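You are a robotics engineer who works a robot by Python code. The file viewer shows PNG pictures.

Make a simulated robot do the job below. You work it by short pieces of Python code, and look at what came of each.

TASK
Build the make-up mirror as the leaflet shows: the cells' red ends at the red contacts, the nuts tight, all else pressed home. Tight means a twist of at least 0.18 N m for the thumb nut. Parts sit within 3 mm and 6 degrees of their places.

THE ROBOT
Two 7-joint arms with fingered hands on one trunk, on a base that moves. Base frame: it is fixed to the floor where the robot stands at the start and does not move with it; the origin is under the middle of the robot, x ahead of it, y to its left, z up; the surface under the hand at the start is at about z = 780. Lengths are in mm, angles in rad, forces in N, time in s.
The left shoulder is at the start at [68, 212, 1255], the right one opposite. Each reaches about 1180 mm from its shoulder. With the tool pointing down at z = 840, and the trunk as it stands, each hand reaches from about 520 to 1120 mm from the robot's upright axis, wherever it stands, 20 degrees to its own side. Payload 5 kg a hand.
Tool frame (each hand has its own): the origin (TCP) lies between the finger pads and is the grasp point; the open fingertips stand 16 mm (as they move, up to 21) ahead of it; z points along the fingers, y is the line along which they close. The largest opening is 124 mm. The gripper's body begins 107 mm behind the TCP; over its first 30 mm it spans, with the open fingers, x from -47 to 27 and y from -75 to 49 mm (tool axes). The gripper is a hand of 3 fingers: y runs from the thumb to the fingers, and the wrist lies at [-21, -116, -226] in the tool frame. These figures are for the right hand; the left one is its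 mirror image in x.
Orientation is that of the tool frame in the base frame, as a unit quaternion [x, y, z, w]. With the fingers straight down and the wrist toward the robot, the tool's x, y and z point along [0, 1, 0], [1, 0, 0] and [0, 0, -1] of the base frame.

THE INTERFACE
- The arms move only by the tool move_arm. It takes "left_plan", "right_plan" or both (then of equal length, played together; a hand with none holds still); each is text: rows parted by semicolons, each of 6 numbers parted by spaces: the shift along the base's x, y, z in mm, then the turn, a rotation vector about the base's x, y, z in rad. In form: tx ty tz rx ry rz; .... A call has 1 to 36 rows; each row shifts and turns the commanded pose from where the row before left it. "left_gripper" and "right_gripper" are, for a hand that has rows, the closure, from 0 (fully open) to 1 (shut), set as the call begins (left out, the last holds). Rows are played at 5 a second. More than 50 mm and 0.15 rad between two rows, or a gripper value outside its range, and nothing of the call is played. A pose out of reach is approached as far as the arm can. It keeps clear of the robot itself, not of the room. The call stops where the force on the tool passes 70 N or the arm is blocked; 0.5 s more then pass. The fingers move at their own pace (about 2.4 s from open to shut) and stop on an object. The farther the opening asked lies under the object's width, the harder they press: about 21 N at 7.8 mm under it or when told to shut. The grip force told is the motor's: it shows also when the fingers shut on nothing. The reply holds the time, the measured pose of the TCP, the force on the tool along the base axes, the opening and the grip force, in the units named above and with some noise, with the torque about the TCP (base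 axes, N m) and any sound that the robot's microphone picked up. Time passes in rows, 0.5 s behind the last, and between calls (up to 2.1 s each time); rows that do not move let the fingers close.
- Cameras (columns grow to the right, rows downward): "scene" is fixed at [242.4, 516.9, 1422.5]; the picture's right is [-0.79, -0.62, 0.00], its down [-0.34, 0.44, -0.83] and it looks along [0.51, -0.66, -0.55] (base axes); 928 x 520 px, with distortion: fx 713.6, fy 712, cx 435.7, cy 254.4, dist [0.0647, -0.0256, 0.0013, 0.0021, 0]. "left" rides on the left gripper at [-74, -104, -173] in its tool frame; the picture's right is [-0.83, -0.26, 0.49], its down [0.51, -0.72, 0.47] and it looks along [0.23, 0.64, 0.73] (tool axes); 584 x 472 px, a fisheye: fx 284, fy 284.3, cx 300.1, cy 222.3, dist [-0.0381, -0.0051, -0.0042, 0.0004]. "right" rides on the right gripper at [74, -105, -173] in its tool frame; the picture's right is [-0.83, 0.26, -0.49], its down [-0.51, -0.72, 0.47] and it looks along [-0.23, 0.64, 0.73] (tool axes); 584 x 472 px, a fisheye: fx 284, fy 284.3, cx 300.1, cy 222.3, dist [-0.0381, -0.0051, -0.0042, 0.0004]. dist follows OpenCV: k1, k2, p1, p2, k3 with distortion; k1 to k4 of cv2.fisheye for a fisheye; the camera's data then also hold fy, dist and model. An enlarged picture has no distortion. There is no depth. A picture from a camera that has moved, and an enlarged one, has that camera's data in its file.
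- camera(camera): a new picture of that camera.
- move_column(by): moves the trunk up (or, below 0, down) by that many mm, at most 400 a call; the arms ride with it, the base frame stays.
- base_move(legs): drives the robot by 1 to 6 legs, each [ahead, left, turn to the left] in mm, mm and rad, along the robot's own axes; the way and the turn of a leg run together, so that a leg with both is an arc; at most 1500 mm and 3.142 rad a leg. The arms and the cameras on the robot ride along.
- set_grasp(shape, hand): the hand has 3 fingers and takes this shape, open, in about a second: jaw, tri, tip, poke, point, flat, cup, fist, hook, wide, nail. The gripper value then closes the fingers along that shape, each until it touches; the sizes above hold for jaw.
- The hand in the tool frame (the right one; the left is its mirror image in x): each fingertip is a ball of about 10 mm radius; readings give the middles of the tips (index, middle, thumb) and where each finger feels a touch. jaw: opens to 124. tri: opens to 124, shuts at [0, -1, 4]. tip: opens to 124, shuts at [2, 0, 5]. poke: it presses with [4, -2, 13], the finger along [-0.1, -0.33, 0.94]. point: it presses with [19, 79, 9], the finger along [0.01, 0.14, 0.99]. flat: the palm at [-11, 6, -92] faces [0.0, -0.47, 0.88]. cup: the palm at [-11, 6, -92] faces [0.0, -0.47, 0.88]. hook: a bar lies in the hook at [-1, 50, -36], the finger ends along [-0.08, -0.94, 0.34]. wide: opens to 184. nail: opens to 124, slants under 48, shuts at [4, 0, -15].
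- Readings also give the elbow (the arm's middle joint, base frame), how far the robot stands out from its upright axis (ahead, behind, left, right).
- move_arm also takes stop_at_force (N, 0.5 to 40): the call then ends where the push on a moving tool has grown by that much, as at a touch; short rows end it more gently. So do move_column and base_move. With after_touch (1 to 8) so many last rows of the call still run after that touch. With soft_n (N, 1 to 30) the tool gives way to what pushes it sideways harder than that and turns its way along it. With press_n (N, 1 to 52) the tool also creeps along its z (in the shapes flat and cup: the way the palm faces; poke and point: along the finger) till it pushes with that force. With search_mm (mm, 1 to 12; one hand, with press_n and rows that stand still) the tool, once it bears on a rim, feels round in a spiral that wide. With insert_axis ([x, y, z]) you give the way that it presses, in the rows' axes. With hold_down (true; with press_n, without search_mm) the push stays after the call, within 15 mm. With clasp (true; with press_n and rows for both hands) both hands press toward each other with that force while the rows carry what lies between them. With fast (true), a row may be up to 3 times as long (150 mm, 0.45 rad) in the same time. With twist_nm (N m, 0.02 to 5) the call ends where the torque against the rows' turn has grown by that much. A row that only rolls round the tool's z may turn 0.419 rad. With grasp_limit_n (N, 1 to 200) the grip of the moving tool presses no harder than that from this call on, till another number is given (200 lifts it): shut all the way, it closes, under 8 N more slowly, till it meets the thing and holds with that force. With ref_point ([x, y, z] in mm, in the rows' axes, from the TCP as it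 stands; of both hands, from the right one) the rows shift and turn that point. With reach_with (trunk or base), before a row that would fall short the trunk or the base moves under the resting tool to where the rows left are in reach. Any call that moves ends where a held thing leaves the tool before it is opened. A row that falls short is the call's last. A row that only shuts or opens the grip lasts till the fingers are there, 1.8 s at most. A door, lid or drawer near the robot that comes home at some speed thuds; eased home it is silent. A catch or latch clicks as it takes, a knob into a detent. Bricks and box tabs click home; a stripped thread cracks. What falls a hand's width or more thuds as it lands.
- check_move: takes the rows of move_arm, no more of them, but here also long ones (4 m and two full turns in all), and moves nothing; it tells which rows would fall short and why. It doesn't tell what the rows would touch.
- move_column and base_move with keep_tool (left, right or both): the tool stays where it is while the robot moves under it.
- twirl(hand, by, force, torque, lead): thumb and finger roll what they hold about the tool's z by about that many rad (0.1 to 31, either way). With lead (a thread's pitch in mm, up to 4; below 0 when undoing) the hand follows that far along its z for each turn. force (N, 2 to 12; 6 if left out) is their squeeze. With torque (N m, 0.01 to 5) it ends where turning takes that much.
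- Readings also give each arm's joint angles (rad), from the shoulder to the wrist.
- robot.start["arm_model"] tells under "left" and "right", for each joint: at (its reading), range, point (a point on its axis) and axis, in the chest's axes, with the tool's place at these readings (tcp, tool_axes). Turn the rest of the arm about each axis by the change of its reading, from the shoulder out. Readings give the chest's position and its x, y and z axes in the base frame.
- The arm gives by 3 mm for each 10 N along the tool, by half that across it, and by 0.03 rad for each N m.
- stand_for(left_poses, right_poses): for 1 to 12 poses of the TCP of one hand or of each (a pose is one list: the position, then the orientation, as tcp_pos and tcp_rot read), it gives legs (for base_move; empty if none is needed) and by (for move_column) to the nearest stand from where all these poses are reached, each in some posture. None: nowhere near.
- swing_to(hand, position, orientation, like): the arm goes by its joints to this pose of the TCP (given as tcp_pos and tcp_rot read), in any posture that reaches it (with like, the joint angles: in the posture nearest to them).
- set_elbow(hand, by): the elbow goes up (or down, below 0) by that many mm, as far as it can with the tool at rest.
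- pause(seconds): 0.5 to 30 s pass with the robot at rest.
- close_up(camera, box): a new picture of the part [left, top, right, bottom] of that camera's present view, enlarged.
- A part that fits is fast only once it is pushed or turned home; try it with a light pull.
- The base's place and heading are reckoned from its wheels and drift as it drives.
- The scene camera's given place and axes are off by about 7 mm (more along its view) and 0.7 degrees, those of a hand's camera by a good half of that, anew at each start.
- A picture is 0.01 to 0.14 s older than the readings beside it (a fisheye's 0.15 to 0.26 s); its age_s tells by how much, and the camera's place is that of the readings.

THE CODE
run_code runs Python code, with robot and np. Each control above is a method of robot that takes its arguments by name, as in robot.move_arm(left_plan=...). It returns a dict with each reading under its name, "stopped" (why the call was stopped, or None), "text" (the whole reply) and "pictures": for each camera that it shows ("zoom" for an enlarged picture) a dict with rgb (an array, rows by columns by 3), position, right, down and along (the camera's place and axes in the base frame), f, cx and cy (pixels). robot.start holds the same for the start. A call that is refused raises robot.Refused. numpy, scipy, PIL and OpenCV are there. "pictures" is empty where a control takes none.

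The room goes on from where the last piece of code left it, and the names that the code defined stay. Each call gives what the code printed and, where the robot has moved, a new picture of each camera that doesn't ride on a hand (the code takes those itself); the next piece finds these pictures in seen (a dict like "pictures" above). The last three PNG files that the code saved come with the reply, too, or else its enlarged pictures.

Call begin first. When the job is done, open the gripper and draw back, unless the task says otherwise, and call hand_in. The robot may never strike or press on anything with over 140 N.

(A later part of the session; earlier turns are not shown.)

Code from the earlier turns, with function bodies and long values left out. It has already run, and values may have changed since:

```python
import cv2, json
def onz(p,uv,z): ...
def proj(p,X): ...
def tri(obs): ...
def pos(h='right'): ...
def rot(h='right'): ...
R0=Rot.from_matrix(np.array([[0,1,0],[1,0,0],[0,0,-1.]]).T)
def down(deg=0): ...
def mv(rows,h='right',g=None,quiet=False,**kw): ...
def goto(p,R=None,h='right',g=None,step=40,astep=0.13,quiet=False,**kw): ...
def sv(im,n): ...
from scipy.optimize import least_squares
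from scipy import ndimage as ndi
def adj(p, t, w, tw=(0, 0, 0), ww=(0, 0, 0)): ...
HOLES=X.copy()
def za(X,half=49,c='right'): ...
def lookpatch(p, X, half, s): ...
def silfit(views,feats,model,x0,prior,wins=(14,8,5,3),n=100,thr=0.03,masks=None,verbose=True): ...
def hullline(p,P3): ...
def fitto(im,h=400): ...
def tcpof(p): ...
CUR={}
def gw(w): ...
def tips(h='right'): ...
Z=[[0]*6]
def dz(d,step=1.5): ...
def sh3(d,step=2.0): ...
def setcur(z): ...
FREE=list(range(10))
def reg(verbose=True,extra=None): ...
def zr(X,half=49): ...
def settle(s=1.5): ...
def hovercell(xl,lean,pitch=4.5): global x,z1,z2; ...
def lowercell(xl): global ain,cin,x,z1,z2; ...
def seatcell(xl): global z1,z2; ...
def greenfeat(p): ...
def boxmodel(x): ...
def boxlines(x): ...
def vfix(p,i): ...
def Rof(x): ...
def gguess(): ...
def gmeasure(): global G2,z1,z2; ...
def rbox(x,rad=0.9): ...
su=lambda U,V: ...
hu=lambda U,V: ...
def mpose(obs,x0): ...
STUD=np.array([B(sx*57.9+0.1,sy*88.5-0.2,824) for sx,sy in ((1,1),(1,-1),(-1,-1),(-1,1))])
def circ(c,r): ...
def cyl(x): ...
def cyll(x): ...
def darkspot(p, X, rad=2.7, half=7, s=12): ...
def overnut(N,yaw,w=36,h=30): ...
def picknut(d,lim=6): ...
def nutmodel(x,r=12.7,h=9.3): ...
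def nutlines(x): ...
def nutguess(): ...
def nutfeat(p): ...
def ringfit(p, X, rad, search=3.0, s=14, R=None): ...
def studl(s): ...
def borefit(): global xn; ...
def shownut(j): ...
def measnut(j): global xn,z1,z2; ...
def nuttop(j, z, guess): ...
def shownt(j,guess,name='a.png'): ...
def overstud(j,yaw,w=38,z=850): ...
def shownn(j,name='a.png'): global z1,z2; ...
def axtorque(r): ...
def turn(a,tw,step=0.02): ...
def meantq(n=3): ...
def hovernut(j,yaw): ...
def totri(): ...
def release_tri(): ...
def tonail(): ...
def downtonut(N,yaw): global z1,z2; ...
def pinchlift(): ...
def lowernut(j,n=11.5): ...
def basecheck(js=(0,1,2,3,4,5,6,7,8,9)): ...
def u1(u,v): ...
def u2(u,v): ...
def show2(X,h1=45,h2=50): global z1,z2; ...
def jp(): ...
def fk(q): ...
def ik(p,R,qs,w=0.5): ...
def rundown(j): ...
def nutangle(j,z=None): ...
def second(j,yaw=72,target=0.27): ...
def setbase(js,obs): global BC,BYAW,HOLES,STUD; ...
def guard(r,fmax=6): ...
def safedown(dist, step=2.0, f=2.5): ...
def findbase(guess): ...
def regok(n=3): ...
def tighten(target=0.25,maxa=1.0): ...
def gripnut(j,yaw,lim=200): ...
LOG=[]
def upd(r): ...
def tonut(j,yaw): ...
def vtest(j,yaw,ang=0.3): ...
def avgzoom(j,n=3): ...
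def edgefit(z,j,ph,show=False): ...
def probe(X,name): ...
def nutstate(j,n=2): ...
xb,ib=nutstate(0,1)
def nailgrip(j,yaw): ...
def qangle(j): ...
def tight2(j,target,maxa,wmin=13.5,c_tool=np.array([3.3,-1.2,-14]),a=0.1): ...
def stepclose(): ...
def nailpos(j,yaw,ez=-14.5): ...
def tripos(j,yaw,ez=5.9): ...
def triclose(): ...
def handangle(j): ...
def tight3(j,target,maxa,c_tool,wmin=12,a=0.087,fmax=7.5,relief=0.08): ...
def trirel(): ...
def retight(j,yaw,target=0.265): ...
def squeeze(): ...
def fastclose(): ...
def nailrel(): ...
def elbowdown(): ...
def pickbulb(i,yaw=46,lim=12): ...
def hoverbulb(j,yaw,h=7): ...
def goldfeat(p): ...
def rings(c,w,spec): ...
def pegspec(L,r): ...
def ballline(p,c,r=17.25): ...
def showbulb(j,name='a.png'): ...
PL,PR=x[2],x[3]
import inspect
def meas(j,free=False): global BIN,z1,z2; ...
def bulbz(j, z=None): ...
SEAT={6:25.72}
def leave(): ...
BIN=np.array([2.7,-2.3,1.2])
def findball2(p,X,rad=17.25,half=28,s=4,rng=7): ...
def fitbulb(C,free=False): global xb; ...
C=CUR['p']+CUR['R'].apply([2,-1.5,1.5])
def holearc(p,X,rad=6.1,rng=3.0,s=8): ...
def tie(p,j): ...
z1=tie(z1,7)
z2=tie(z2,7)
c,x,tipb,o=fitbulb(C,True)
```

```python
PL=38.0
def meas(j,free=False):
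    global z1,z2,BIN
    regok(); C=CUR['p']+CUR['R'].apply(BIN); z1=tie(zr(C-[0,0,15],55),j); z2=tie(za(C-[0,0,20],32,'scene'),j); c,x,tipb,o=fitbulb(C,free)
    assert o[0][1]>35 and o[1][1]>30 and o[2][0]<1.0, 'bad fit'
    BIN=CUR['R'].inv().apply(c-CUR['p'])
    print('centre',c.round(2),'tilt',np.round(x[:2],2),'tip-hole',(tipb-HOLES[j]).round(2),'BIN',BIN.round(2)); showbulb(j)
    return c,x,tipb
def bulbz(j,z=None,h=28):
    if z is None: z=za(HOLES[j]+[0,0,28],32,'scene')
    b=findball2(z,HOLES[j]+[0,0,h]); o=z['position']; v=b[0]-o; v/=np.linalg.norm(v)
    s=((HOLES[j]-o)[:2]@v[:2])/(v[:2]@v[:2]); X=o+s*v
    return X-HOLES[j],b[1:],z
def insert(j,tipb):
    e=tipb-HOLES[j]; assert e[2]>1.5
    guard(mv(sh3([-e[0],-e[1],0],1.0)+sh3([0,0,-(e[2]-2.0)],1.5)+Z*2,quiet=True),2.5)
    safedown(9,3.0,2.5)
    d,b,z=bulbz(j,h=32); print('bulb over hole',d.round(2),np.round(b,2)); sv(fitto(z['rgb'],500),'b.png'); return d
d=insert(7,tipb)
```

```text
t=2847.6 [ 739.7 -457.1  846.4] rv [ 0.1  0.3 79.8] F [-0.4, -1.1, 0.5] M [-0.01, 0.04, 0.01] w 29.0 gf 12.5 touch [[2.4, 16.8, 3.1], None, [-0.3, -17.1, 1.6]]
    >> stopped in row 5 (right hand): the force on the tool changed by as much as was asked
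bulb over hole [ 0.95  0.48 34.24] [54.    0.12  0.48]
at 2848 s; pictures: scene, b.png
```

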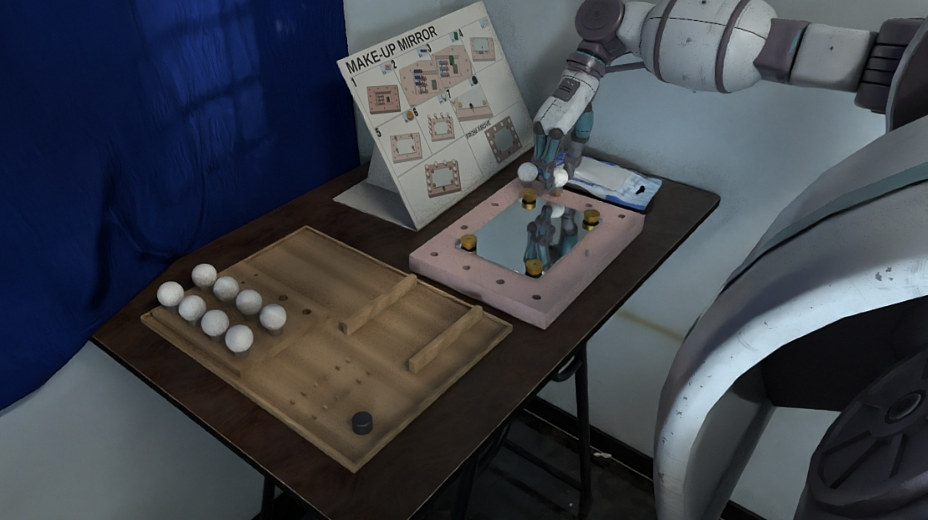

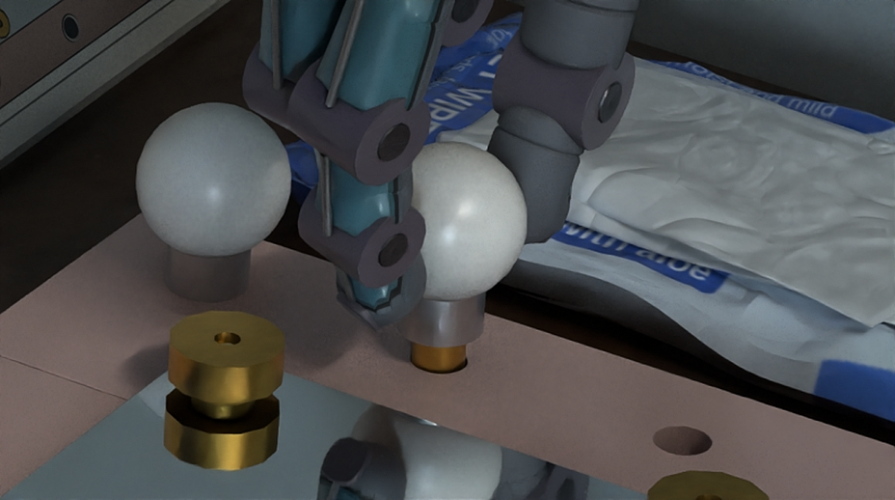

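```python
def feed(j,d):
    mv(sh3([-0.7*d[0],-0.7*d[1],0]),quiet=True)
    r=guard(mv(Z*6,press_n=4.5,insert_axis=[0,0,-1]),7)
    d,b,z=bulbz(j,h=31); print('bulb over hole',d.round(2),np.round(b,2)); return d
def seat(j):
    r=guard(mv(dz(0.8)+Z*4,g=gw(44),quiet=True),5)
    r=guard(mv(dz(10,2)+dz(884-pos()[2]-10,5)+Z*1,quiet=True),4)
    r=guard(mv(Z*6,g=1.0,grasp_limit_n=12,quiet=True),4); settle(0.5)
    regok(); t=tips(); mid=(t[0]+t[2])/2; M=CUR['p']+CUR['R'].apply(mid); d=HOLES[j]-M; print('mid',mid.round(1),'d',d.round(1))
    assert np.hypot(*d[:2])<6
    guard(mv(sh3([d[0],d[1],d[2]+63.5],2)+Z*2,quiet=True),3)
    safedown(9,3.0,2.5); z0=pos()[2]; n0=len(LOG)
    for F in (7,14,17):
        r=mv(Z*7,press_n=F,insert_axis=[0,0,-1])
        assert pos()[2]>z0-11 and np.hypot(*r['right_ft_force'][:2])<5,'slid'
        if len(LOG)>n0: break
    guard(mv(dz(10,2)+Z*2,quiet=True),4)
    d,b,z=bulbz(j,h=26); print('SEATED',j,d.round(2),np.round(b,2),LOG[n0:]); sv(fitto(z['rgb'],400),'b.png'); SEAT[j]=d[2]
    if j in FREE: FREE.remove(j)
    return d
d=feed(7,d)
assert d[2]<32.5
seat(7)
```

```text
t=2849.7 [ 738.6 -456.8  843.3] rv [ 0.   0.2 79.8] F [0.5, 0.2, 3.5] M [-0.04, 0.01, 0.01] w 29.0 gf 11.8 touch [[1.6, 16.6, 3.0], None, [-0.5, -16.4, 1.8]]
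bulb over hole [ 0.25  0.13 32.21] [61.    0.12  0.5 ]
reg [3, 8, 9] [0.14 1.97 0.39] [-0.01 -0.01 -0.07] rms 0.22
mid [ 1.6 -2.8  4.8] d [  1.    0.3 -73.5]
t=2863.5 [ 740.8 -456.3  872.6] rv [ 0.1  0.1 79.8] F [0.8, -0.4, 1.6] M [0.01, -0.01, -0.03] w 0.0 gf 11.9 touch None
    >> stopped in row 4 (right hand): the force on the tool changed by as much as was asked
t=2865.1 [ 741.3 -455.5  871.2] rv [ 0.1  0.1 79.7] F [-0.9, 0.0, 6.6] M [-0.03, -0.01, 0.0] w 0.0 gf 11.7 touch None
   SOUND 2866.9 heard: snap
t=2866.9 [ 741.1 -455.8  865.1] rv [-0.1 -0.1 79.7] F [-0.3, -0.8, 13.0] M [-0.06, 0.03, 0.0] w 0.0 gf 11.8 touch [[2.5, 1.4, 8.8], None, [-0.1, -7.0, 10.1]]
    >> heard: snap
SEATED 7 [ 1.05  0.53 26.2 ] [81.    0.13  0.64] [(2866.9, 'heard: snap')]
at 2869 s; pictures: scene, b.png
```

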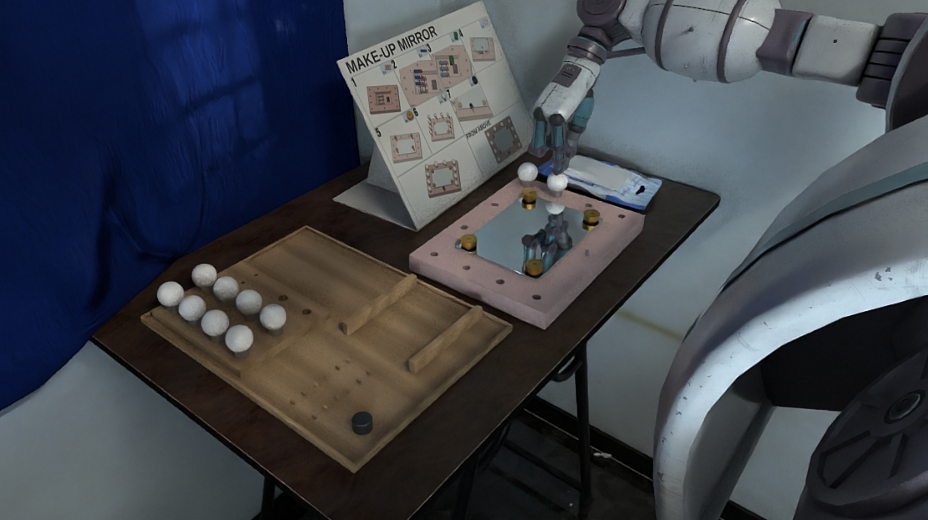

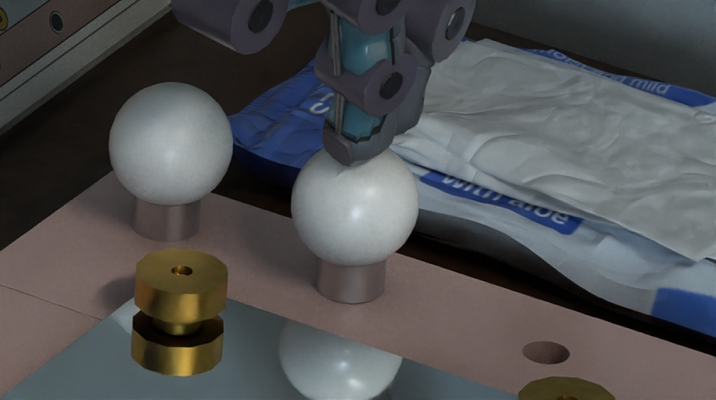

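```python
leave()
print([ (j['range']) for j in robot.start['arm_model']['right']['joints']] if 'joints' in robot.start['arm_model']['right'] else robot.start['arm_model']['right'])
print(np.array(STUD))
def clear(j,yaw,placed):
    u=np.array([np.cos(np.radians(yaw)),np.sin(np.radians(yaw))]); H=HOLES[j][:2]; m=[]
    for s in (35,-33):
        T=H+u*s
        m.append(min([np.linalg.norm(T-S[:2])-13-13 for S in np.array(STUD)]+[np.linalg.norm(T-HOLES[k][:2])-17.25-13 for k in placed]))
    return round(min(m))
pl=[6,7]
for j in (8,9,5,4,0,1,2,3):
    print(j,{y:clear(j,y,pl) for y in (-60,-45,-30,-15,0,15,30,45,60,75,90)}); pl.append(j)
```

```text
t=2871.7 [ 742.7 -456.9  877.8] rv [ 0.1 -0.1 79.8] F [0.0, 0.2, -0.1] M [0.0, -0.03, 0.01] w 0.0 gf 11.3 touch None
[1.11, 1.058, -0.627, 1.902, 1.525, -1.211, -0.522] [347.3, -489.5, 1068.8]
{'at': [1.21841, 0.91281, -0.3845, 2.24519, -2.22093, 1.80991, -2.37592], 'range': [[-1.15192, 2.96706], [-0.40143, 2.56563], [-2.56563, 2.56563], [0.03491, 2.51327], [-2.86234, 2.86234], [-2.00713, 2.00713], [-3.00197, 3.00197]], 'point': [[20.0, -128.0, 0.0], [20.0, -211.7, 0.0], [102.4, -325.3, -30.3], [316.1, -582.0, -73.4], [361.0, -503.9, 41.2], [393.8, -301.8, 260.8], [442.7, -301.8, 235.7]], 'axis': [[0.0, -1.0, 0.0], [-0.3452, 0.0, -0.9385], [0.574, -0.7912, -0.2111], [-0.5589, -0.5669, 0.6051], [0.1091, 0.6732, 0.7314], [-0.316, 0.7211, -0.6165], [0.8898, -0.0002, -0.4563]], 'slides': [False, False, False, False, False, False, False], 'tcp': [596.3, -280.5, 108.4], 'tool_axes': [[0.0003, 1.0, 0.0001], [0.8999, -0.0003, 0.4361], [0.4361, 0.0, -0.8999]]}
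[[ 765.23 -234.52  824.  ]
 [ 765.29 -411.52  824.  ]
 [ 649.49 -411.55  824.  ]
 [ 649.43 -234.55  824.  ]]
8 {-60: -5, -45: -3, -30: 3, -15: -3, 0: -6, 15: -3, 30: 4, 45: 12, 60: 22, 75: 13, 90: 4}
9 {-60: 22, -45: 13, -30: 4, -15: -3, 0: -5, 15: -3, 30: 2, 45: -4, 60: -5, 75: 0, 90: 8}
5 {-60: 33, -45: 41, -30: 35, -15: 27, 0: 18, 15: 10, 30: 4, 45: 0, 60: 2, 75: 7, 90: 15}
4 {-60: 2, -45: 0, -30: 3, -15: 10, 0: 18, 15: 27, 30: 35, 45: 40, 60: 33, 75: 24, 90: 15}
0 {-60: 26, -45: 34, -30: 37, -15: 29, 0: 20, 15: 12, 30: 4, 45: -2, 60: -3, 75: 1, 90: 8}
1 {-60: -7, -45: -4, -30: 3, -15: -3, 0: -5, 15: -3, 30: 4, 45: 13, 60: 22, 75: 13, 90: 5}
2 {-60: 22, -45: 13, -30: 4, -15: -3, 0: -5, 15: -3, 30: 4, 45: -3, 60: -5, 75: -2, 90: 5}
3 {-60: -5, -45: -4, -30: 3, -15: -3, 0: -6, 15: -3, 30: 4, 45: 12, 60: 21, 75: 17, 90: 8}
at 2875 s; pictures: scene
```

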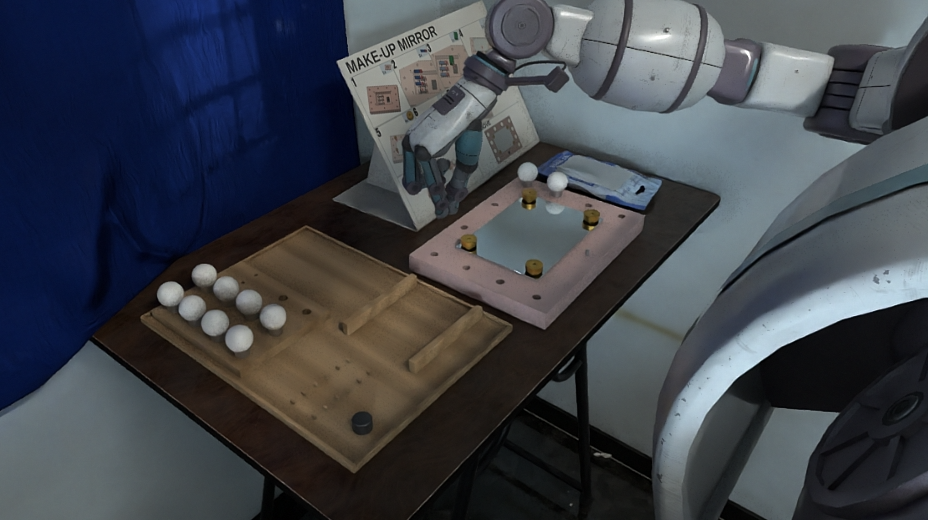

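```python
def regtry():
    import io,contextlib
    b=io.StringIO()
    with contextlib.redirect_stdout(b): p=reg()
    print(b.getvalue().strip()); return p
def tie(p,j,rng=3.5):
    d,n,sc=holearc(p,HOLES[j],rng=rng); print(' tie',d.round(2),n,round(sc,2))
    return adj(p,np.zeros(3),np.zeros(3),-d,np.zeros(3)) if n>=22 and sc>0.2 else p
def meas(j,free=False):
    global z1,z2,BIN
    regtry(); C=CUR['p']+CUR['R'].apply(BIN); z1=tie(zr(C-[0,0,15],55),j); z2=tie(za(C-[0,0,20],32,'scene'),j); c,x,tipb,o=fitbulb(C,free)
    print('centre',c.round(2),'tilt',np.round(x[:2],2),'tip-hole',(tipb-HOLES[j]).round(2),'BIN',CUR['R'].inv().apply(c-CUR['p']).round(2)); showbulb(j)
    assert o[0][1]>35 and o[1][1]>30 and o[2][0]<1.0, 'bad fit'
    return c,x,tipb
def seat(j):
    r=guard(mv(dz(0.8)+Z*4,g=gw(43),quiet=True),5)
    r=guard(mv(dz(10,2)+dz(884-pos()[2]-10,5)+Z*1,quiet=True),4)
    r=guard(mv(Z*6,g=1.0,grasp_limit_n=12,quiet=True),4); settle(0.5)
    d,b,z=bulbz(j,h=31); hz=HOLES[j][2]+d[2]; assert 25<d[2]<35 and np.hypot(*d[:2])<2.5,d
    X=np.r_[HOLES[j][:2],hz]; z=zr(X,55); setcur(za_last) if 0 else None
    a=findball2(z,X); Xb=onz(z,proj(z,a[0]),hz); p,Rr=tcpof(z)
    t=tips(); mid=(t[0]+t[2])/2; e=Xb-(p+Rr.apply(mid)); print('free ball',d.round(1),np.round(a[1:],2),'mid',mid.round(1),'e',e.round(1))
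    assert np.hypot(*e[:2])<6 and a[1]>35 and -50<e[2]<-30
    guard(mv(sh3([e[0],e[1],e[2]+31.5],2)+Z*2,quiet=True),3)
    safedown(9,3.0,2.5); z0=pos()[2]; n0=len(LOG)
    for F in (7,14,17):
        r=mv(Z*7,press_n=F,insert_axis=[0,0,-1])
        assert pos()[2]>z0-12 and np.hypot(*r['right_ft_force'][:2])<5,'slid'
        if len(LOG)>n0: break
    guard(mv(dz(10,2)+Z*2,quiet=True),4)
    d,b,z=bulbz(j,h=26); print('SEATED',j,d.round(2),np.round(b,2),LOG[n0:]); sv(fitto(z['rgb'],400),'b.png'); SEAT[j]=d[2]
    if j in FREE: FREE.remove(j)
    return d
BIN=np.array([1.5,-1.3,2.5])
pickbulb(4)
hoverbulb(9,10,h=7); jp()
c,x,tipb=meas(9)
```

```text
ball [865.7  72.6 825.3] [17.18  0.09  0.88] d [ -0.7   0.8 -32.8]
t=2892.5 [864.8  73.5 827.1] rv [ 0.2  0.  46. ] F [0.2, 0.0, -0.2] M [0.01, -0.02, 0.0] w 27.7 gf 12.0 touch [[1.8, 15.7, 2.6], None, [0.4, -18.5, 2.3]]
t=2895.7 [866.7  73.6 847.1] rv [ 0.2 -0.1 46. ] F [-0.1, 0.4, -0.1] M [0.02, 0.0, -0.02] w 27.7 gf 12.0 touch [[2.4, 16.0, 3.7], None, [1.3, -17.6, 3.2]]
t=2897.6 [866.3  73.5 903.4] rv [ 0.2  0.  46. ] F [-0.4, -0.1, -0.1] M [-0.01, 0.02, 0.0] w 27.7 gf 12.1 touch [[2.7, 15.5, 3.1], None, [0.7, -18.2, 3.0]]
t=2907.8 [ 617.2 -456.4  857.3] rv [ 0.   0.2 10. ] F [-0.3, -0.2, 0.3] M [0.0, -0.05, 0.04] w 27.7 gf 12.1 touch [[2.9, 16.0, 2.7], None, [0.6, -17.8, 3.6]]
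[0.696, 1.85, -0.88, 1.991, 1.389, -0.255, 0.257] [169.2, -550.4, 1356.2]
reg [0, 2, 3, 5] [-0.93  1.85  1.73] [ 0.01 -0.03  0.02] rms 0.12
 tie [-0.11 -1.3   0.  ] 35 0.4
 tie [-0.31  0.03  0.  ] 62 0.59
 ball [70.    0.11  0.63] [56.    0.14  0.45] err 0.05
centre [ 615.08 -455.46  854.64] tilt [ 1.02 -1.46] tip-hole [-1.66  2.54  7.  ] BIN [ 2.2  -2.33  3.47]
at 2908 s; pictures: scene, a.png
```

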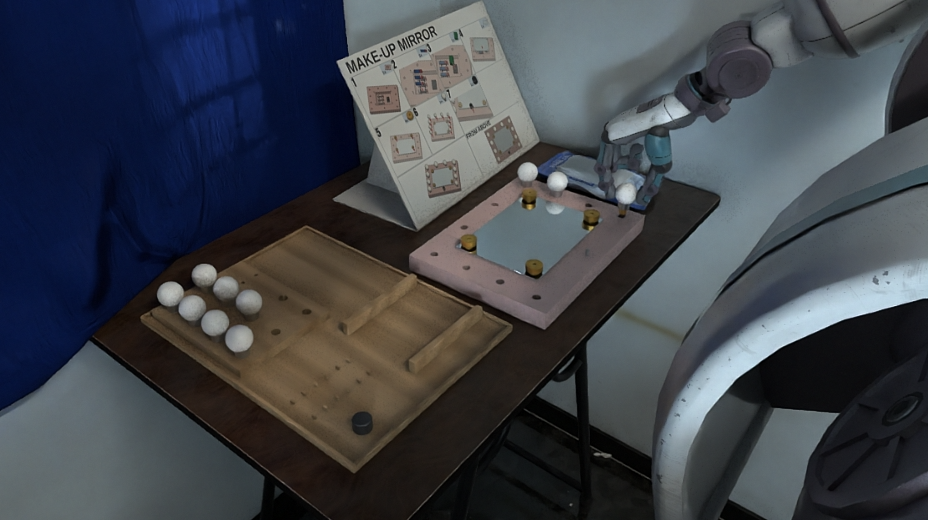

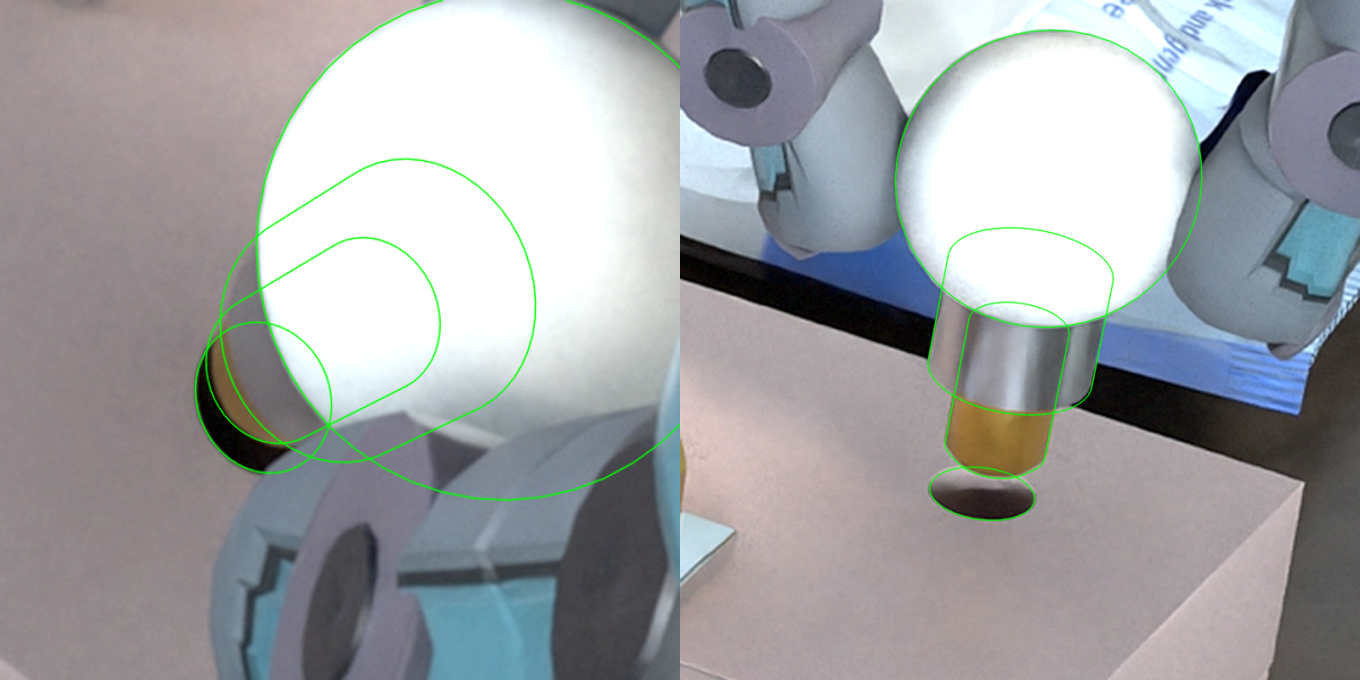

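```python
src=inspect.getsource(seat).replace("z=zr(X,55); setcur(za_last) if 0 else None","z=za(X,55)")
exec(src)
d=insert(9,tipb)
if d[2]<36: d=feed(9,d)
```

```text
t=2913.7 [ 620.7 -457.5  845.5] rv [-0.1 -0.1 10. ] F [2.0, 1.1, 3.7] M [0.05, -0.02, 0.02] w 27.6 gf 12.0 touch [[1.6, 16.3, 2.2], None, [-0.2, -18.2, 1.8]]
bulb over hole [-0.94 -0.36 33.49] [46.    0.13  0.46]
t=2915.6 [ 620.8 -458.1  842.1] rv [-0.1  0.1 10. ] F [0.3, -0.2, 5.3] M [-0.01, 0.02, 0.03] w 27.7 gf 12.1 touch [[2.2, 15.7, 2.8], None, [0.5, -17.8, 1.1]]
bulb over hole [-0.36 -0.14 32.13] [46.    0.12  0.44]
at 2916 s; pictures: scene, b.png
```

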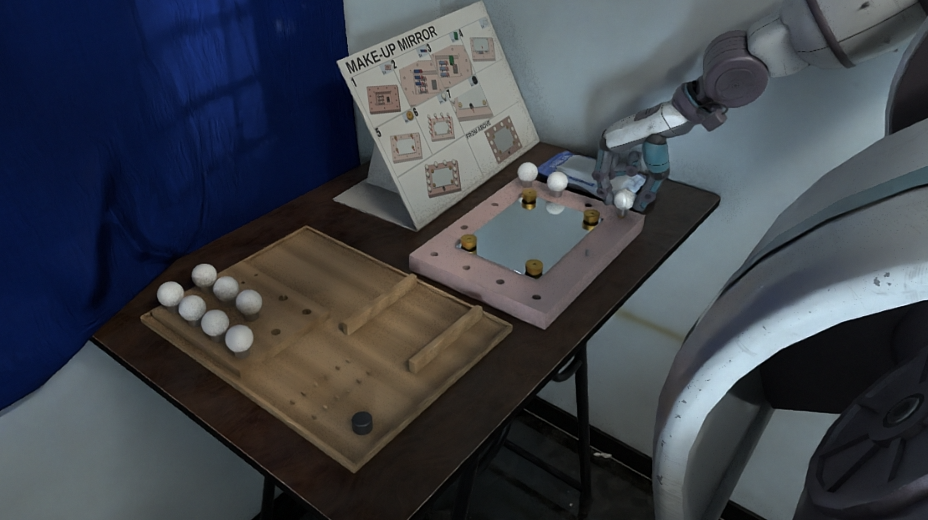

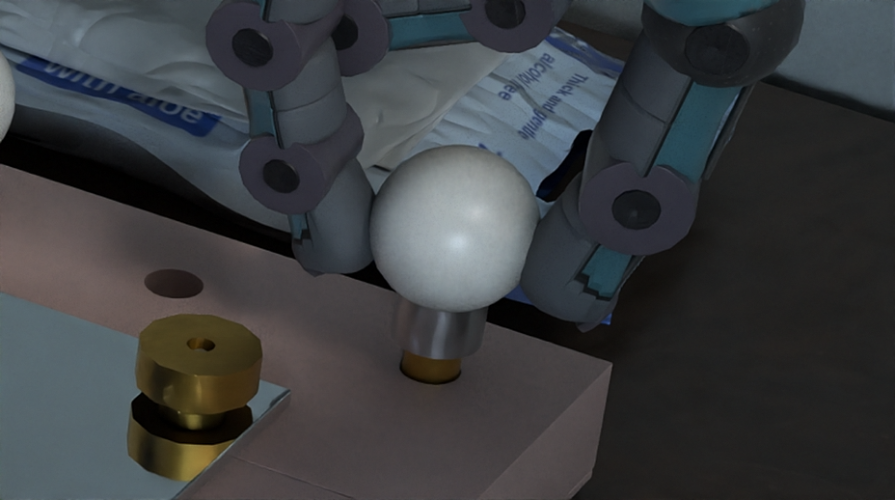

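```python
seat(9); jp(); leave()
```

```text
free ball [-0.2 -0.1 32.2] [76.    0.1   0.67] mid [ 1.3 -2.2  4. ] e [ -0.2  -0.8 -37.2]
t=2930.2 [ 618.9 -459.8  871.8] rv [ 0.   0.2 10. ] F [0.1, -0.6, 1.2] M [0.03, 0.0, 0.0] w 0.1 gf 11.9 touch None
    >> stopped in row 3 (right hand): the force on the tool changed by as much as was asked
t=2932.1 [ 621.3 -458.2  870.4] rv [-0.1 -0.1 10. ] F [0.5, 0.4, 6.9] M [0.02, 0.0, -0.01] w 0.1 gf 5.0 touch None
   SOUND 2933.7 heard: snap
t=2933.7 [ 620.5 -458.4  864.9] rv [ 0.  -0.2 10. ] F [2.4, 0.6, 13.8] M [0.07, -0.04, 0.0] w 0.1 gf 5.2 touch None
    >> heard: snap
SEATED 9 [-0.67 -0.25 26.17] [72.    0.11  0.6 ] [(2933.7, 'heard: snap')]
[0.686, 1.869, -0.86, 1.993, 1.449, -0.257, 0.211] [166.0, -549.6, 1365.5]
t=2936.9 [ 619.  -459.3  877. ] rv [-0.1  0.2 10. ] F [-0.5, 0.8, 0.1] M [-0.03, 0.0, 0.0] w 0.1 gf 11.7 touch None
[1.007, 1.066, -0.56, 2.065, 1.066, -1.18, 0.241] [325.1, -489.9, 1056.4]
at 2941 s; pictures: scene, b.png
```

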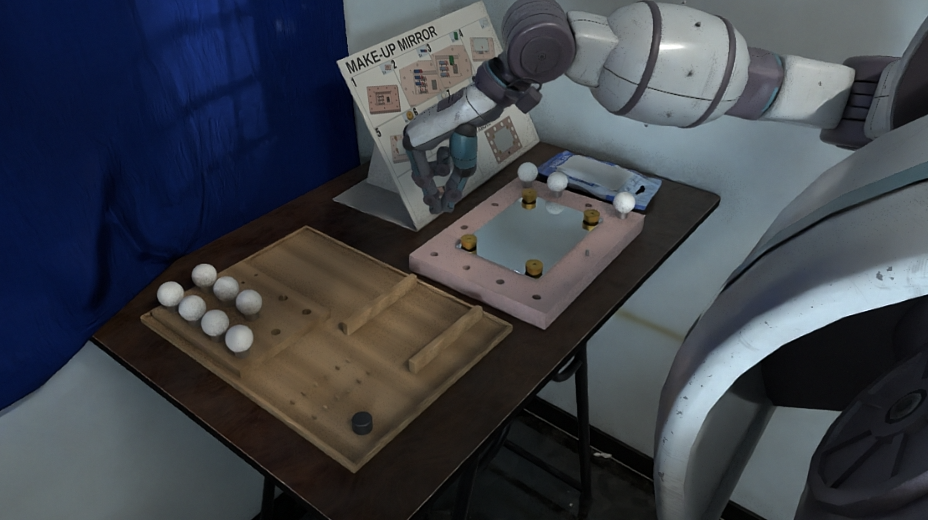

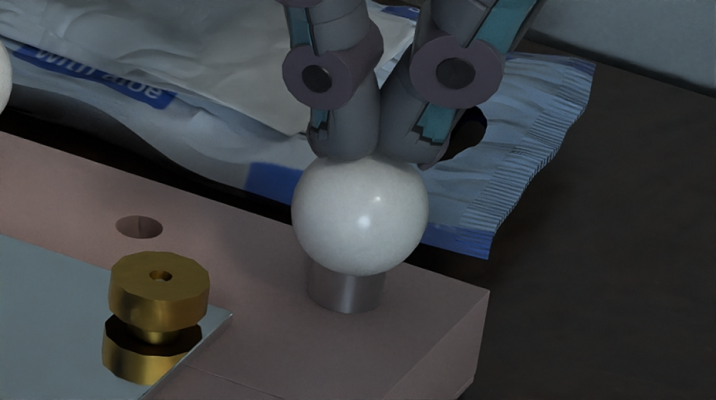

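```python
pickbulb(5)
hoverbulb(8,60,h=7); jp()
c,x,tipb=meas(8)
```

```text
ball [915.7  71.5 825.3] [17.17  0.09  0.89] d [ -1.7  -0.5 -32.1]
t=2957.0 [915.3  70.5 828.4] rv [-0.2  0.2 46.2] F [-0.2, 0.4, -0.5] M [-0.02, 0.01, -0.01] w 32.4 gf 12.0 touch [[2.1, 17.6, 2.9], None, [-0.8, -16.3, 3.4]]
t=2960.1 [916.1  70.9 849.2] rv [-0.2  0.2 46.2] F [0.6, -0.5, 0.3] M [0.03, -0.01, 0.01] w 32.4 gf 11.7 touch [[2.4, 18.5, 2.7], None, [0.0, -16.2, 3.1]]
t=2962.0 [914.4  70.9 905.4] rv [-0.2  0.2 46.2] F [-0.4, 0.0, -0.5] M [-0.01, -0.03, 0.02] w 32.4 gf 11.3 touch [[2.1, 17.9, 3.4], None, [0.2, -16.0, 3.7]]
t=2972.1 [ 679.6 -459.6  856.1] rv [ 0.   0.2 60. ] F [-0.1, 0.6, -0.2] M [0.0, -0.01, 0.02] w 32.2 gf 12.0 touch [[2.0, 17.7, 2.1], None, [1.1, -15.3, 3.7]]
[0.593, 1.459, -0.387, 1.583, 2.08, -1.035, -1.243] [211.4, -558.3, 1191.8]
reg [1, 2] [0.84 1.61 1.29] [ 0.   -0.01 -0.01] rms 0.02
 tie [ 1.14 -0.48  0.  ] 53 0.51
 tie [-0.34  0.08  0.  ] 62 0.64
 ball [73.    0.11  0.61] [38.    0.09  0.44] err 0.0
centre [ 677.18 -456.99  853.74] tilt [ 2.04 -0.77] tip-hole [0.18 1.69 5.85] BIN [ 2.36 -0.77  3.63]
at 2972 s; pictures: scene, a.png
```

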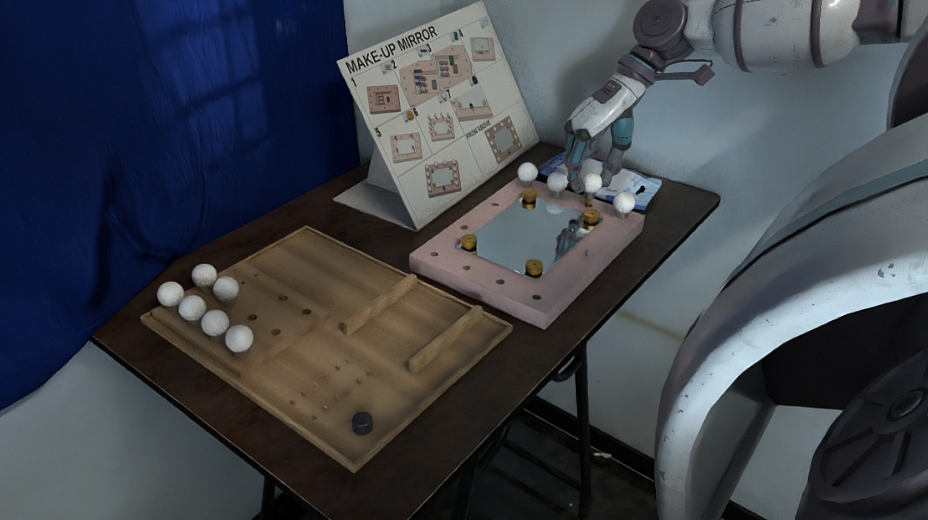

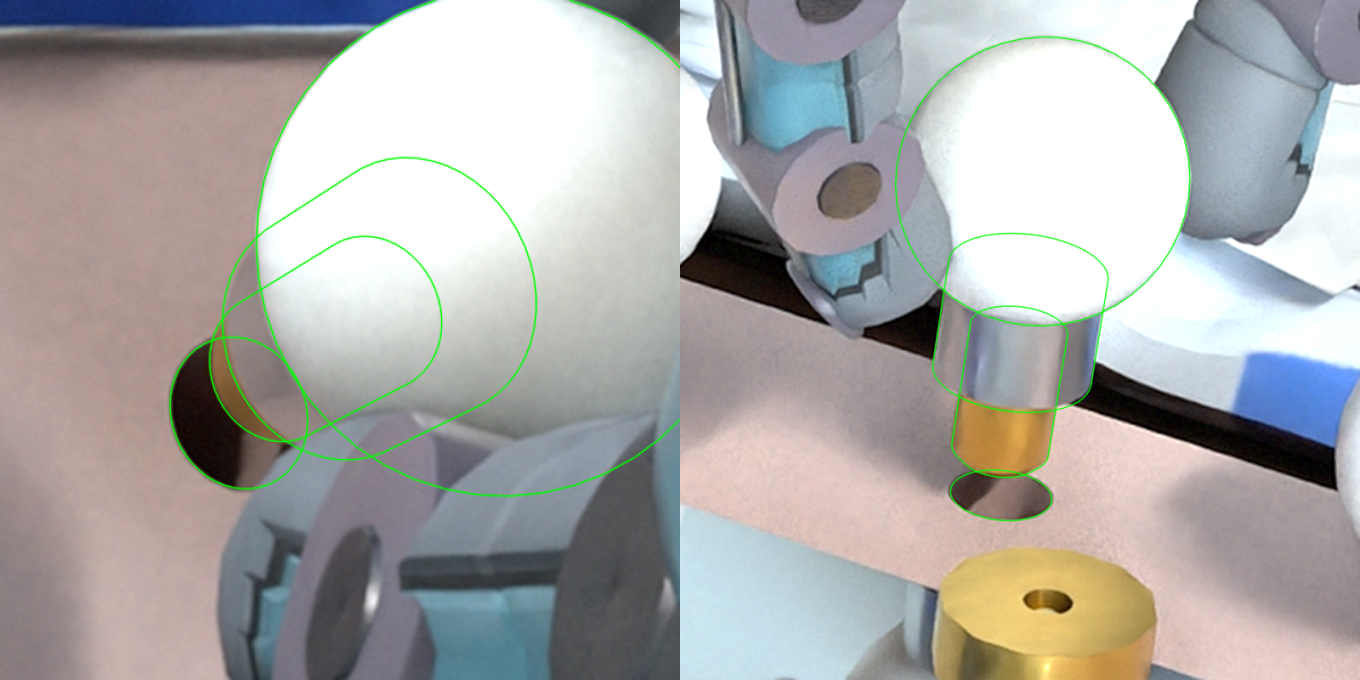

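```python
def finish(j,tipb):
    d=insert(j,tipb); assert d[2]<36.2,'not in'
    d=feed(j,d); assert d[2]<33 and np.hypot(*d[:2])<1.8,'not deep'
    d=seat(j); assert d[2]<27.2; jp(); leave()
finish(8,tipb)
```

```text
t=2977.5 [ 679.3 -459.8  846.4] rv [-0.1  0.1 60. ] F [-0.6, -1.0, 3.4] M [-0.09, 0.03, 0.02] w 32.3 gf 12.3 touch [[1.9, 17.4, 3.4], None, [1.0, -16.5, 3.4]]
bulb over hole [-0.7  -0.31 34.28] [53.    0.13  0.48]
t=2979.3 [ 679.4 -459.9  844.4] rv [-0.1  0.1 60. ] F [-1.1, -1.7, 3.7] M [-0.04, 0.04, 0.01] w 32.3 gf 12.0 touch [[2.0, 17.6, 3.2], None, [1.2, -16.2, 3.3]]
bulb over hole [-0.77 -0.34 32.68] [55.    0.11  0.48]
free ball [-0.9 -0.4 32.8] [85.    0.1   0.69] mid [ 1.8 -0.7  4. ] e [ -0.3  -1.7 -36. ]
t=2993.1 [ 678.5 -461.1  872.7] rv [ 0.  0. 60.] F [0.5, 0.5, 0.8] M [0.03, -0.01, -0.02] w 0.0 gf 4.9 touch None
    >> stopped in row 4 (right hand): the force on the tool changed by as much as was asked
t=2994.7 [ 680.  -460.4  871.1] rv [-0.1 -0.1 60. ] F [0.4, 0.9, 6.3] M [0.05, 0.0, -0.01] w 0.0 gf 5.2 touch None
   SOUND 2996.3 heard: snap
t=2996.3 [ 680.5 -459.1  865.5] rv [ 0.1 -0.4 59.9] F [2.8, 2.5, 12.1] M [0.17, -0.06, -0.03] w 0.0 gf 5.8 touch [[2.6, 7.0, 12.0], None, None]
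    >> heard: snap
SEATED 8 [-0.92 -0.41 26.91] [66.    0.12  0.55] [(2996.3, 'heard: snap')]
[0.583, 1.473, -0.365, 1.583, 2.093, -1.047, -1.237] [209.4, -557.3, 1199.3]
t=2999.3 [ 679.5 -462.   878.1] rv [ 0.1 -0.1 60. ] F [0.0, 0.5, -1.0] M [0.0, 0.01, 0.04] w 0.0 gf 12.1 touch None
[1.042, 1.049, -0.546, 1.946, 1.4, -1.206, -0.321] [334.6, -486.3, 1059.8]
at 3003 s; pictures: scene, b.png
```

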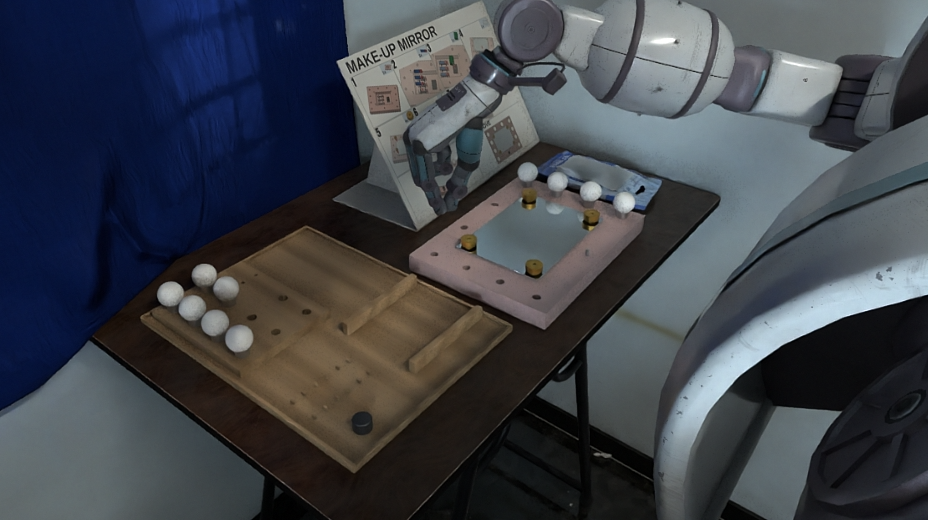

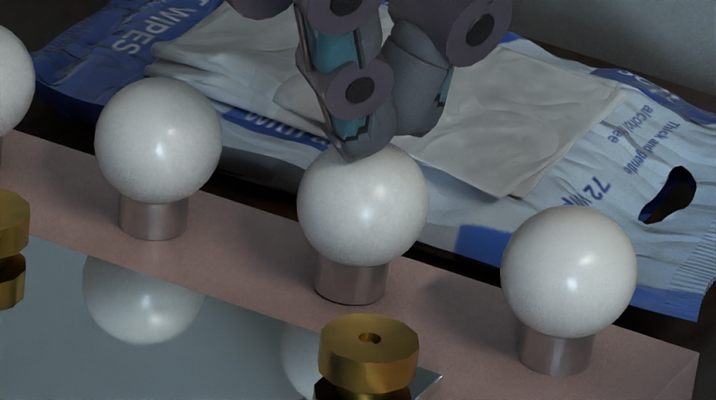

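```python
def crown(j,again=False):
    d,b,z=bulbz(j,h=26 if again else 31); hz=HOLES[j][2]+d[2]; assert 25<d[2]<35 and np.hypot(*d[:2])<2.5,d
    X=np.r_[HOLES[j][:2],hz]; z=za(X,55)
    a=findball2(z,X); Xb=onz(z,proj(z,a[0]),hz); p,Rr=tcpof(z)
    t=tips(); mid=(t[0]+t[2])/2; e=Xb-(p+Rr.apply(mid)); print('free ball',d.round(1),np.round(a[1:],2),'mid',mid.round(1),'e',e.round(1))
    assert np.hypot(*e[:2])<6 and a[1]>35 and -50<e[2]<-30
    guard(mv(sh3([e[0],e[1],e[2]+31.5],2)+Z*2,quiet=True),3)
    safedown(9,3.0,2.5); z0=pos()[2]; n0=len(LOG)
    for F in ((7,) if again else (7,14,17)):
        r=mv(Z*7,press_n=F,insert_axis=[0,0,-1])
        assert pos()[2]>z0-12 and np.hypot(*r['right_ft_force'][:2])<5,'slid'
        if len(LOG)>n0: break
    r=mv(Z*6,press_n=15,insert_axis=[0,0,-1])
    guard(mv(dz(11,2)+Z*2,quiet=True),4)
    d,b,z=bulbz(j,h=26); print('SEATED',j,d.round(2),np.round(b,2),LOG[n0:]); sv(fitto(z['rgb'],400),'b.png'); SEAT[j]=d[2]
    if j in FREE: FREE.remove(j)
    return d
def seat(j):
    r=guard(mv(dz(0.8)+Z*4,g=gw(43),quiet=True),5)
    r=guard(mv(dz(10,2)+dz(884-pos()[2]-10,5)+Z*1,quiet=True),4)
    r=guard(mv(Z*6,g=1.0,grasp_limit_n=12,quiet=True),4); settle(0.5)
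    return crown(j)
def repress(j,yaw):
    Rg=down(yaw); P=HOLES[j]+[0,0,68]-Rg.apply([1.5,-1.5,0])-[0,1.5,0]
    guard(goto([P[0],P[1],915],Rg,step=30,astep=0.1,quiet=True)); guard(goto(P,Rg,step=10,quiet=True)); settle(2)
    return crown(j,True)
repress(8,60); leave()
```

```text
free ball [-0.9 -0.4 26.9] [90.    0.14  0.71] mid [1.5 0.  4. ] e [ -0.5  -3.8 -37.8]
t=3013.3 [ 679.9 -462.3  868. ] rv [-0.1  0.1 60.1] F [-0.6, -0.5, 0.7] M [0.0, 0.02, 0.0] w 0.0 gf 5.4 touch None
    >> stopped in row 4 (right hand): the force on the tool changed by as much as was asked
t=3014.8 [ 681.  -461.1  866.6] rv [ 0.   0.  60.2] F [0.6, 2.7, 7.7] M [0.15, 0.01, -0.02] w 0.0 gf 5.1 touch [[1.8, 6.2, 11.6], None, None]
t=3016.2 [ 681.3 -459.6  867. ] rv [ 0.1 -0.3 60.1] F [1.1, 1.9, 14.1] M [0.18, -0.02, 0.01] w 0.0 gf 4.8 touch [[2.1, 7.5, 10.7], None, None]
SEATED 8 [-0.39 -0.17 26.55] [71.    0.14  0.6 ] []
t=3020.0 [ 679.3 -461.8  876.6] rv [-0.3  0.3 60.1] F [-0.8, -0.4, 0.4] M [0.0, 0.0, 0.0] w 0.0 gf 12.1 touch None
[1.035, 1.038, -0.539, 1.936, 1.4, -1.204, -0.337] [337.3, -484.7, 1055.1]
at 3024 s; pictures: scene, b.png
```

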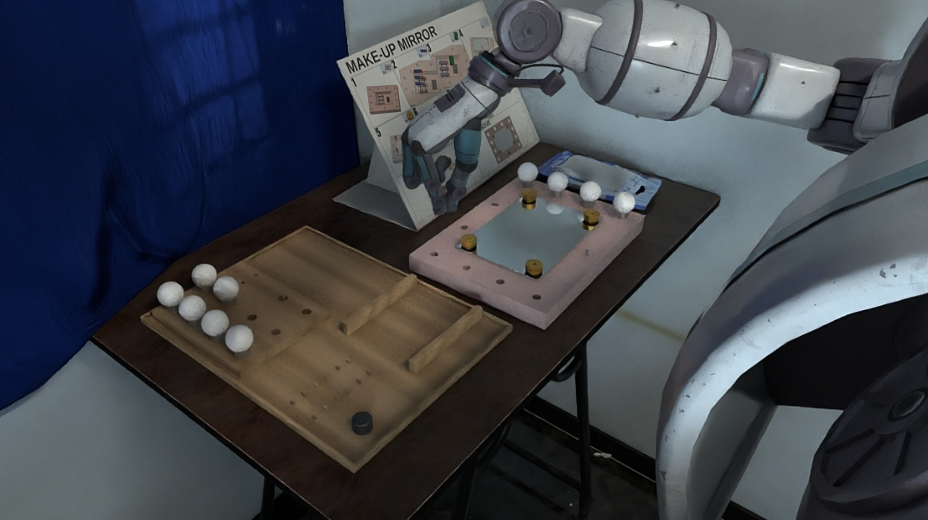

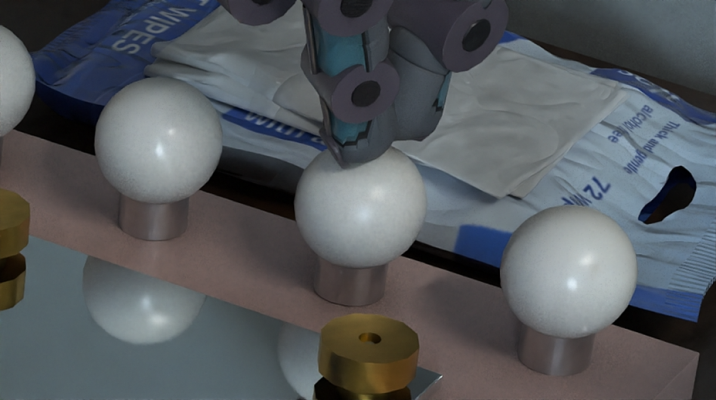

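```python
exec(inspect.getsource(crown).replace("e=Xb-(p+Rr.apply(mid))","e=Xb-(p+Rr.apply(mid-[0,2.0,0]))"))
pickbulb(6)
hoverbulb(5,12,h=7); jp()
c,x,tipb=meas(5)
```

```text
ball [965.1  68.9 825.3] [17.12  0.1   0.91] d [  1.    0.9 -31. ]
t=3042.6 [967.   71.4 827.3] rv [-0.2  0.  46. ] F [-1.1, 0.0, 1.0] M [-0.03, -0.01, 0.01] w 26.4 gf 12.0 touch [[2.9, 15.4, 3.8], None, [-0.3, -18.4, 3.9]]
t=3045.8 [966.   71.4 851. ] rv [-0.2  0.  46. ] F [0.5, 0.7, 0.1] M [-0.04, 0.03, 0.0] w 26.6 gf 12.3 touch [[2.1, 15.8, 3.7], None, [0.9, -17.5, 4.4]]
t=3047.6 [966.7  70.6 902.7] rv [-0.1 -0.1 46. ] F [0.7, 0.3, -0.5] M [-0.01, 0.01, 0.0] w 27.2 gf 12.3 touch [[1.9, 15.6, 2.5], None, [1.1, -18.7, 4.0]]
t=3057.1 [ 808.5 -370.6  859.7] rv [ 0.1  0.1 12.2] F [-0.4, -0.6, -0.5] M [0.0, -0.02, -0.04] w 27.3 gf 12.2 touch [[2.3, 15.5, 2.8], None, [-0.4, -17.8, 4.1]]
[0.836, 1.192, -0.452, 1.738, 1.141, -0.949, 0.131] [271.3, -523.5, 1089.8]
reg [0, 1, 2, 4, 5] [-0.13  0.62  1.73] [ 0.01 -0.01 -0.03] rms 0.12
 tie [-0.07 -0.81  0.  ] 63 0.64
 tie [-0.75  0.64  0.  ] 60 0.51
 ball [62.    0.08  0.56] [60.    0.1   0.56] err 0.1
centre [ 805.72 -371.09  856.63] tilt [-0.29 -2.47] tip-hole [ 2.37 -3.68  8.75] BIN [ 0.73 -2.68  3.81]
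at 3057 s; pictures: scene, a.png
```

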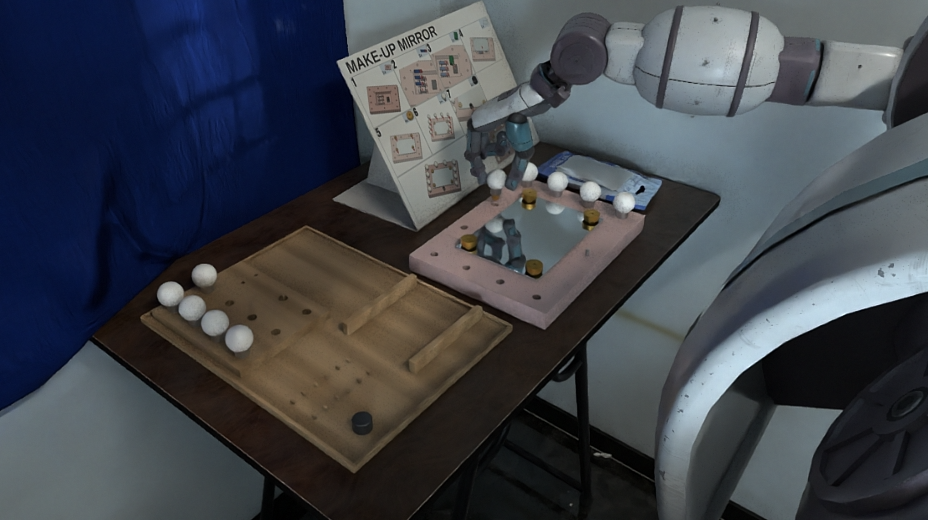

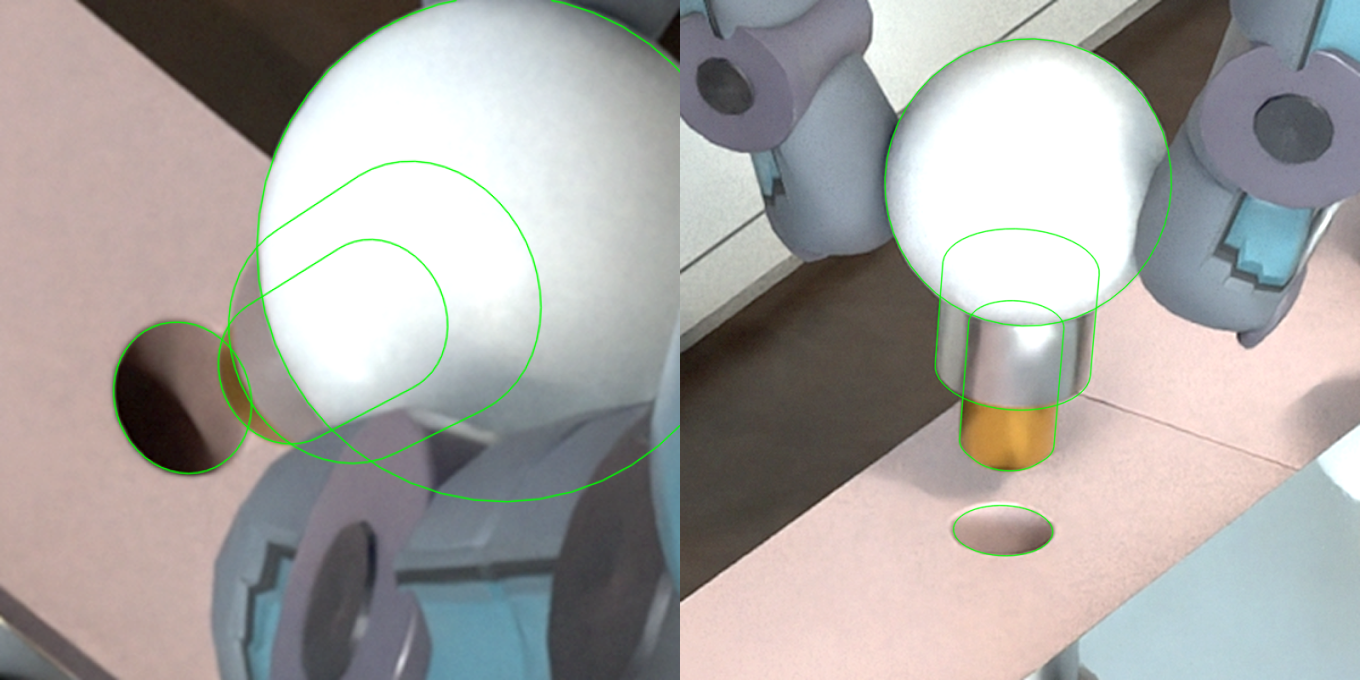

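```python
def nearer(j,tipb,h=4.0):
    e=tipb-HOLES[j]; guard(mv(sh3([-e[0],-e[1],0],1.0)+sh3([0,0,-(e[2]-h)],1.5)+Z*3,quiet=True),2.5); settle(0.8)
    return meas(j)
c,x,tipb=nearer(5,tipb)
```

```text
reg [0, 1, 2, 4] [-0.62 -0.43  0.33] [-0.01  0.01 -0.01] rms 0.07
 tie [-0.13 -0.83  0.  ] 42 0.43
 tie [-0.75  0.6   0.  ] 48 0.58
 ball [63.    0.09  0.57] [72.    0.11  0.62] err 0.07
centre [ 802.21 -367.64  851.66] tilt [ 0.86 -2.41] tip-hole [-1.19  0.53  3.8 ] BIN [ 1.29 -2.67  3.92]
at 3060 s; pictures: scene, a.png
```

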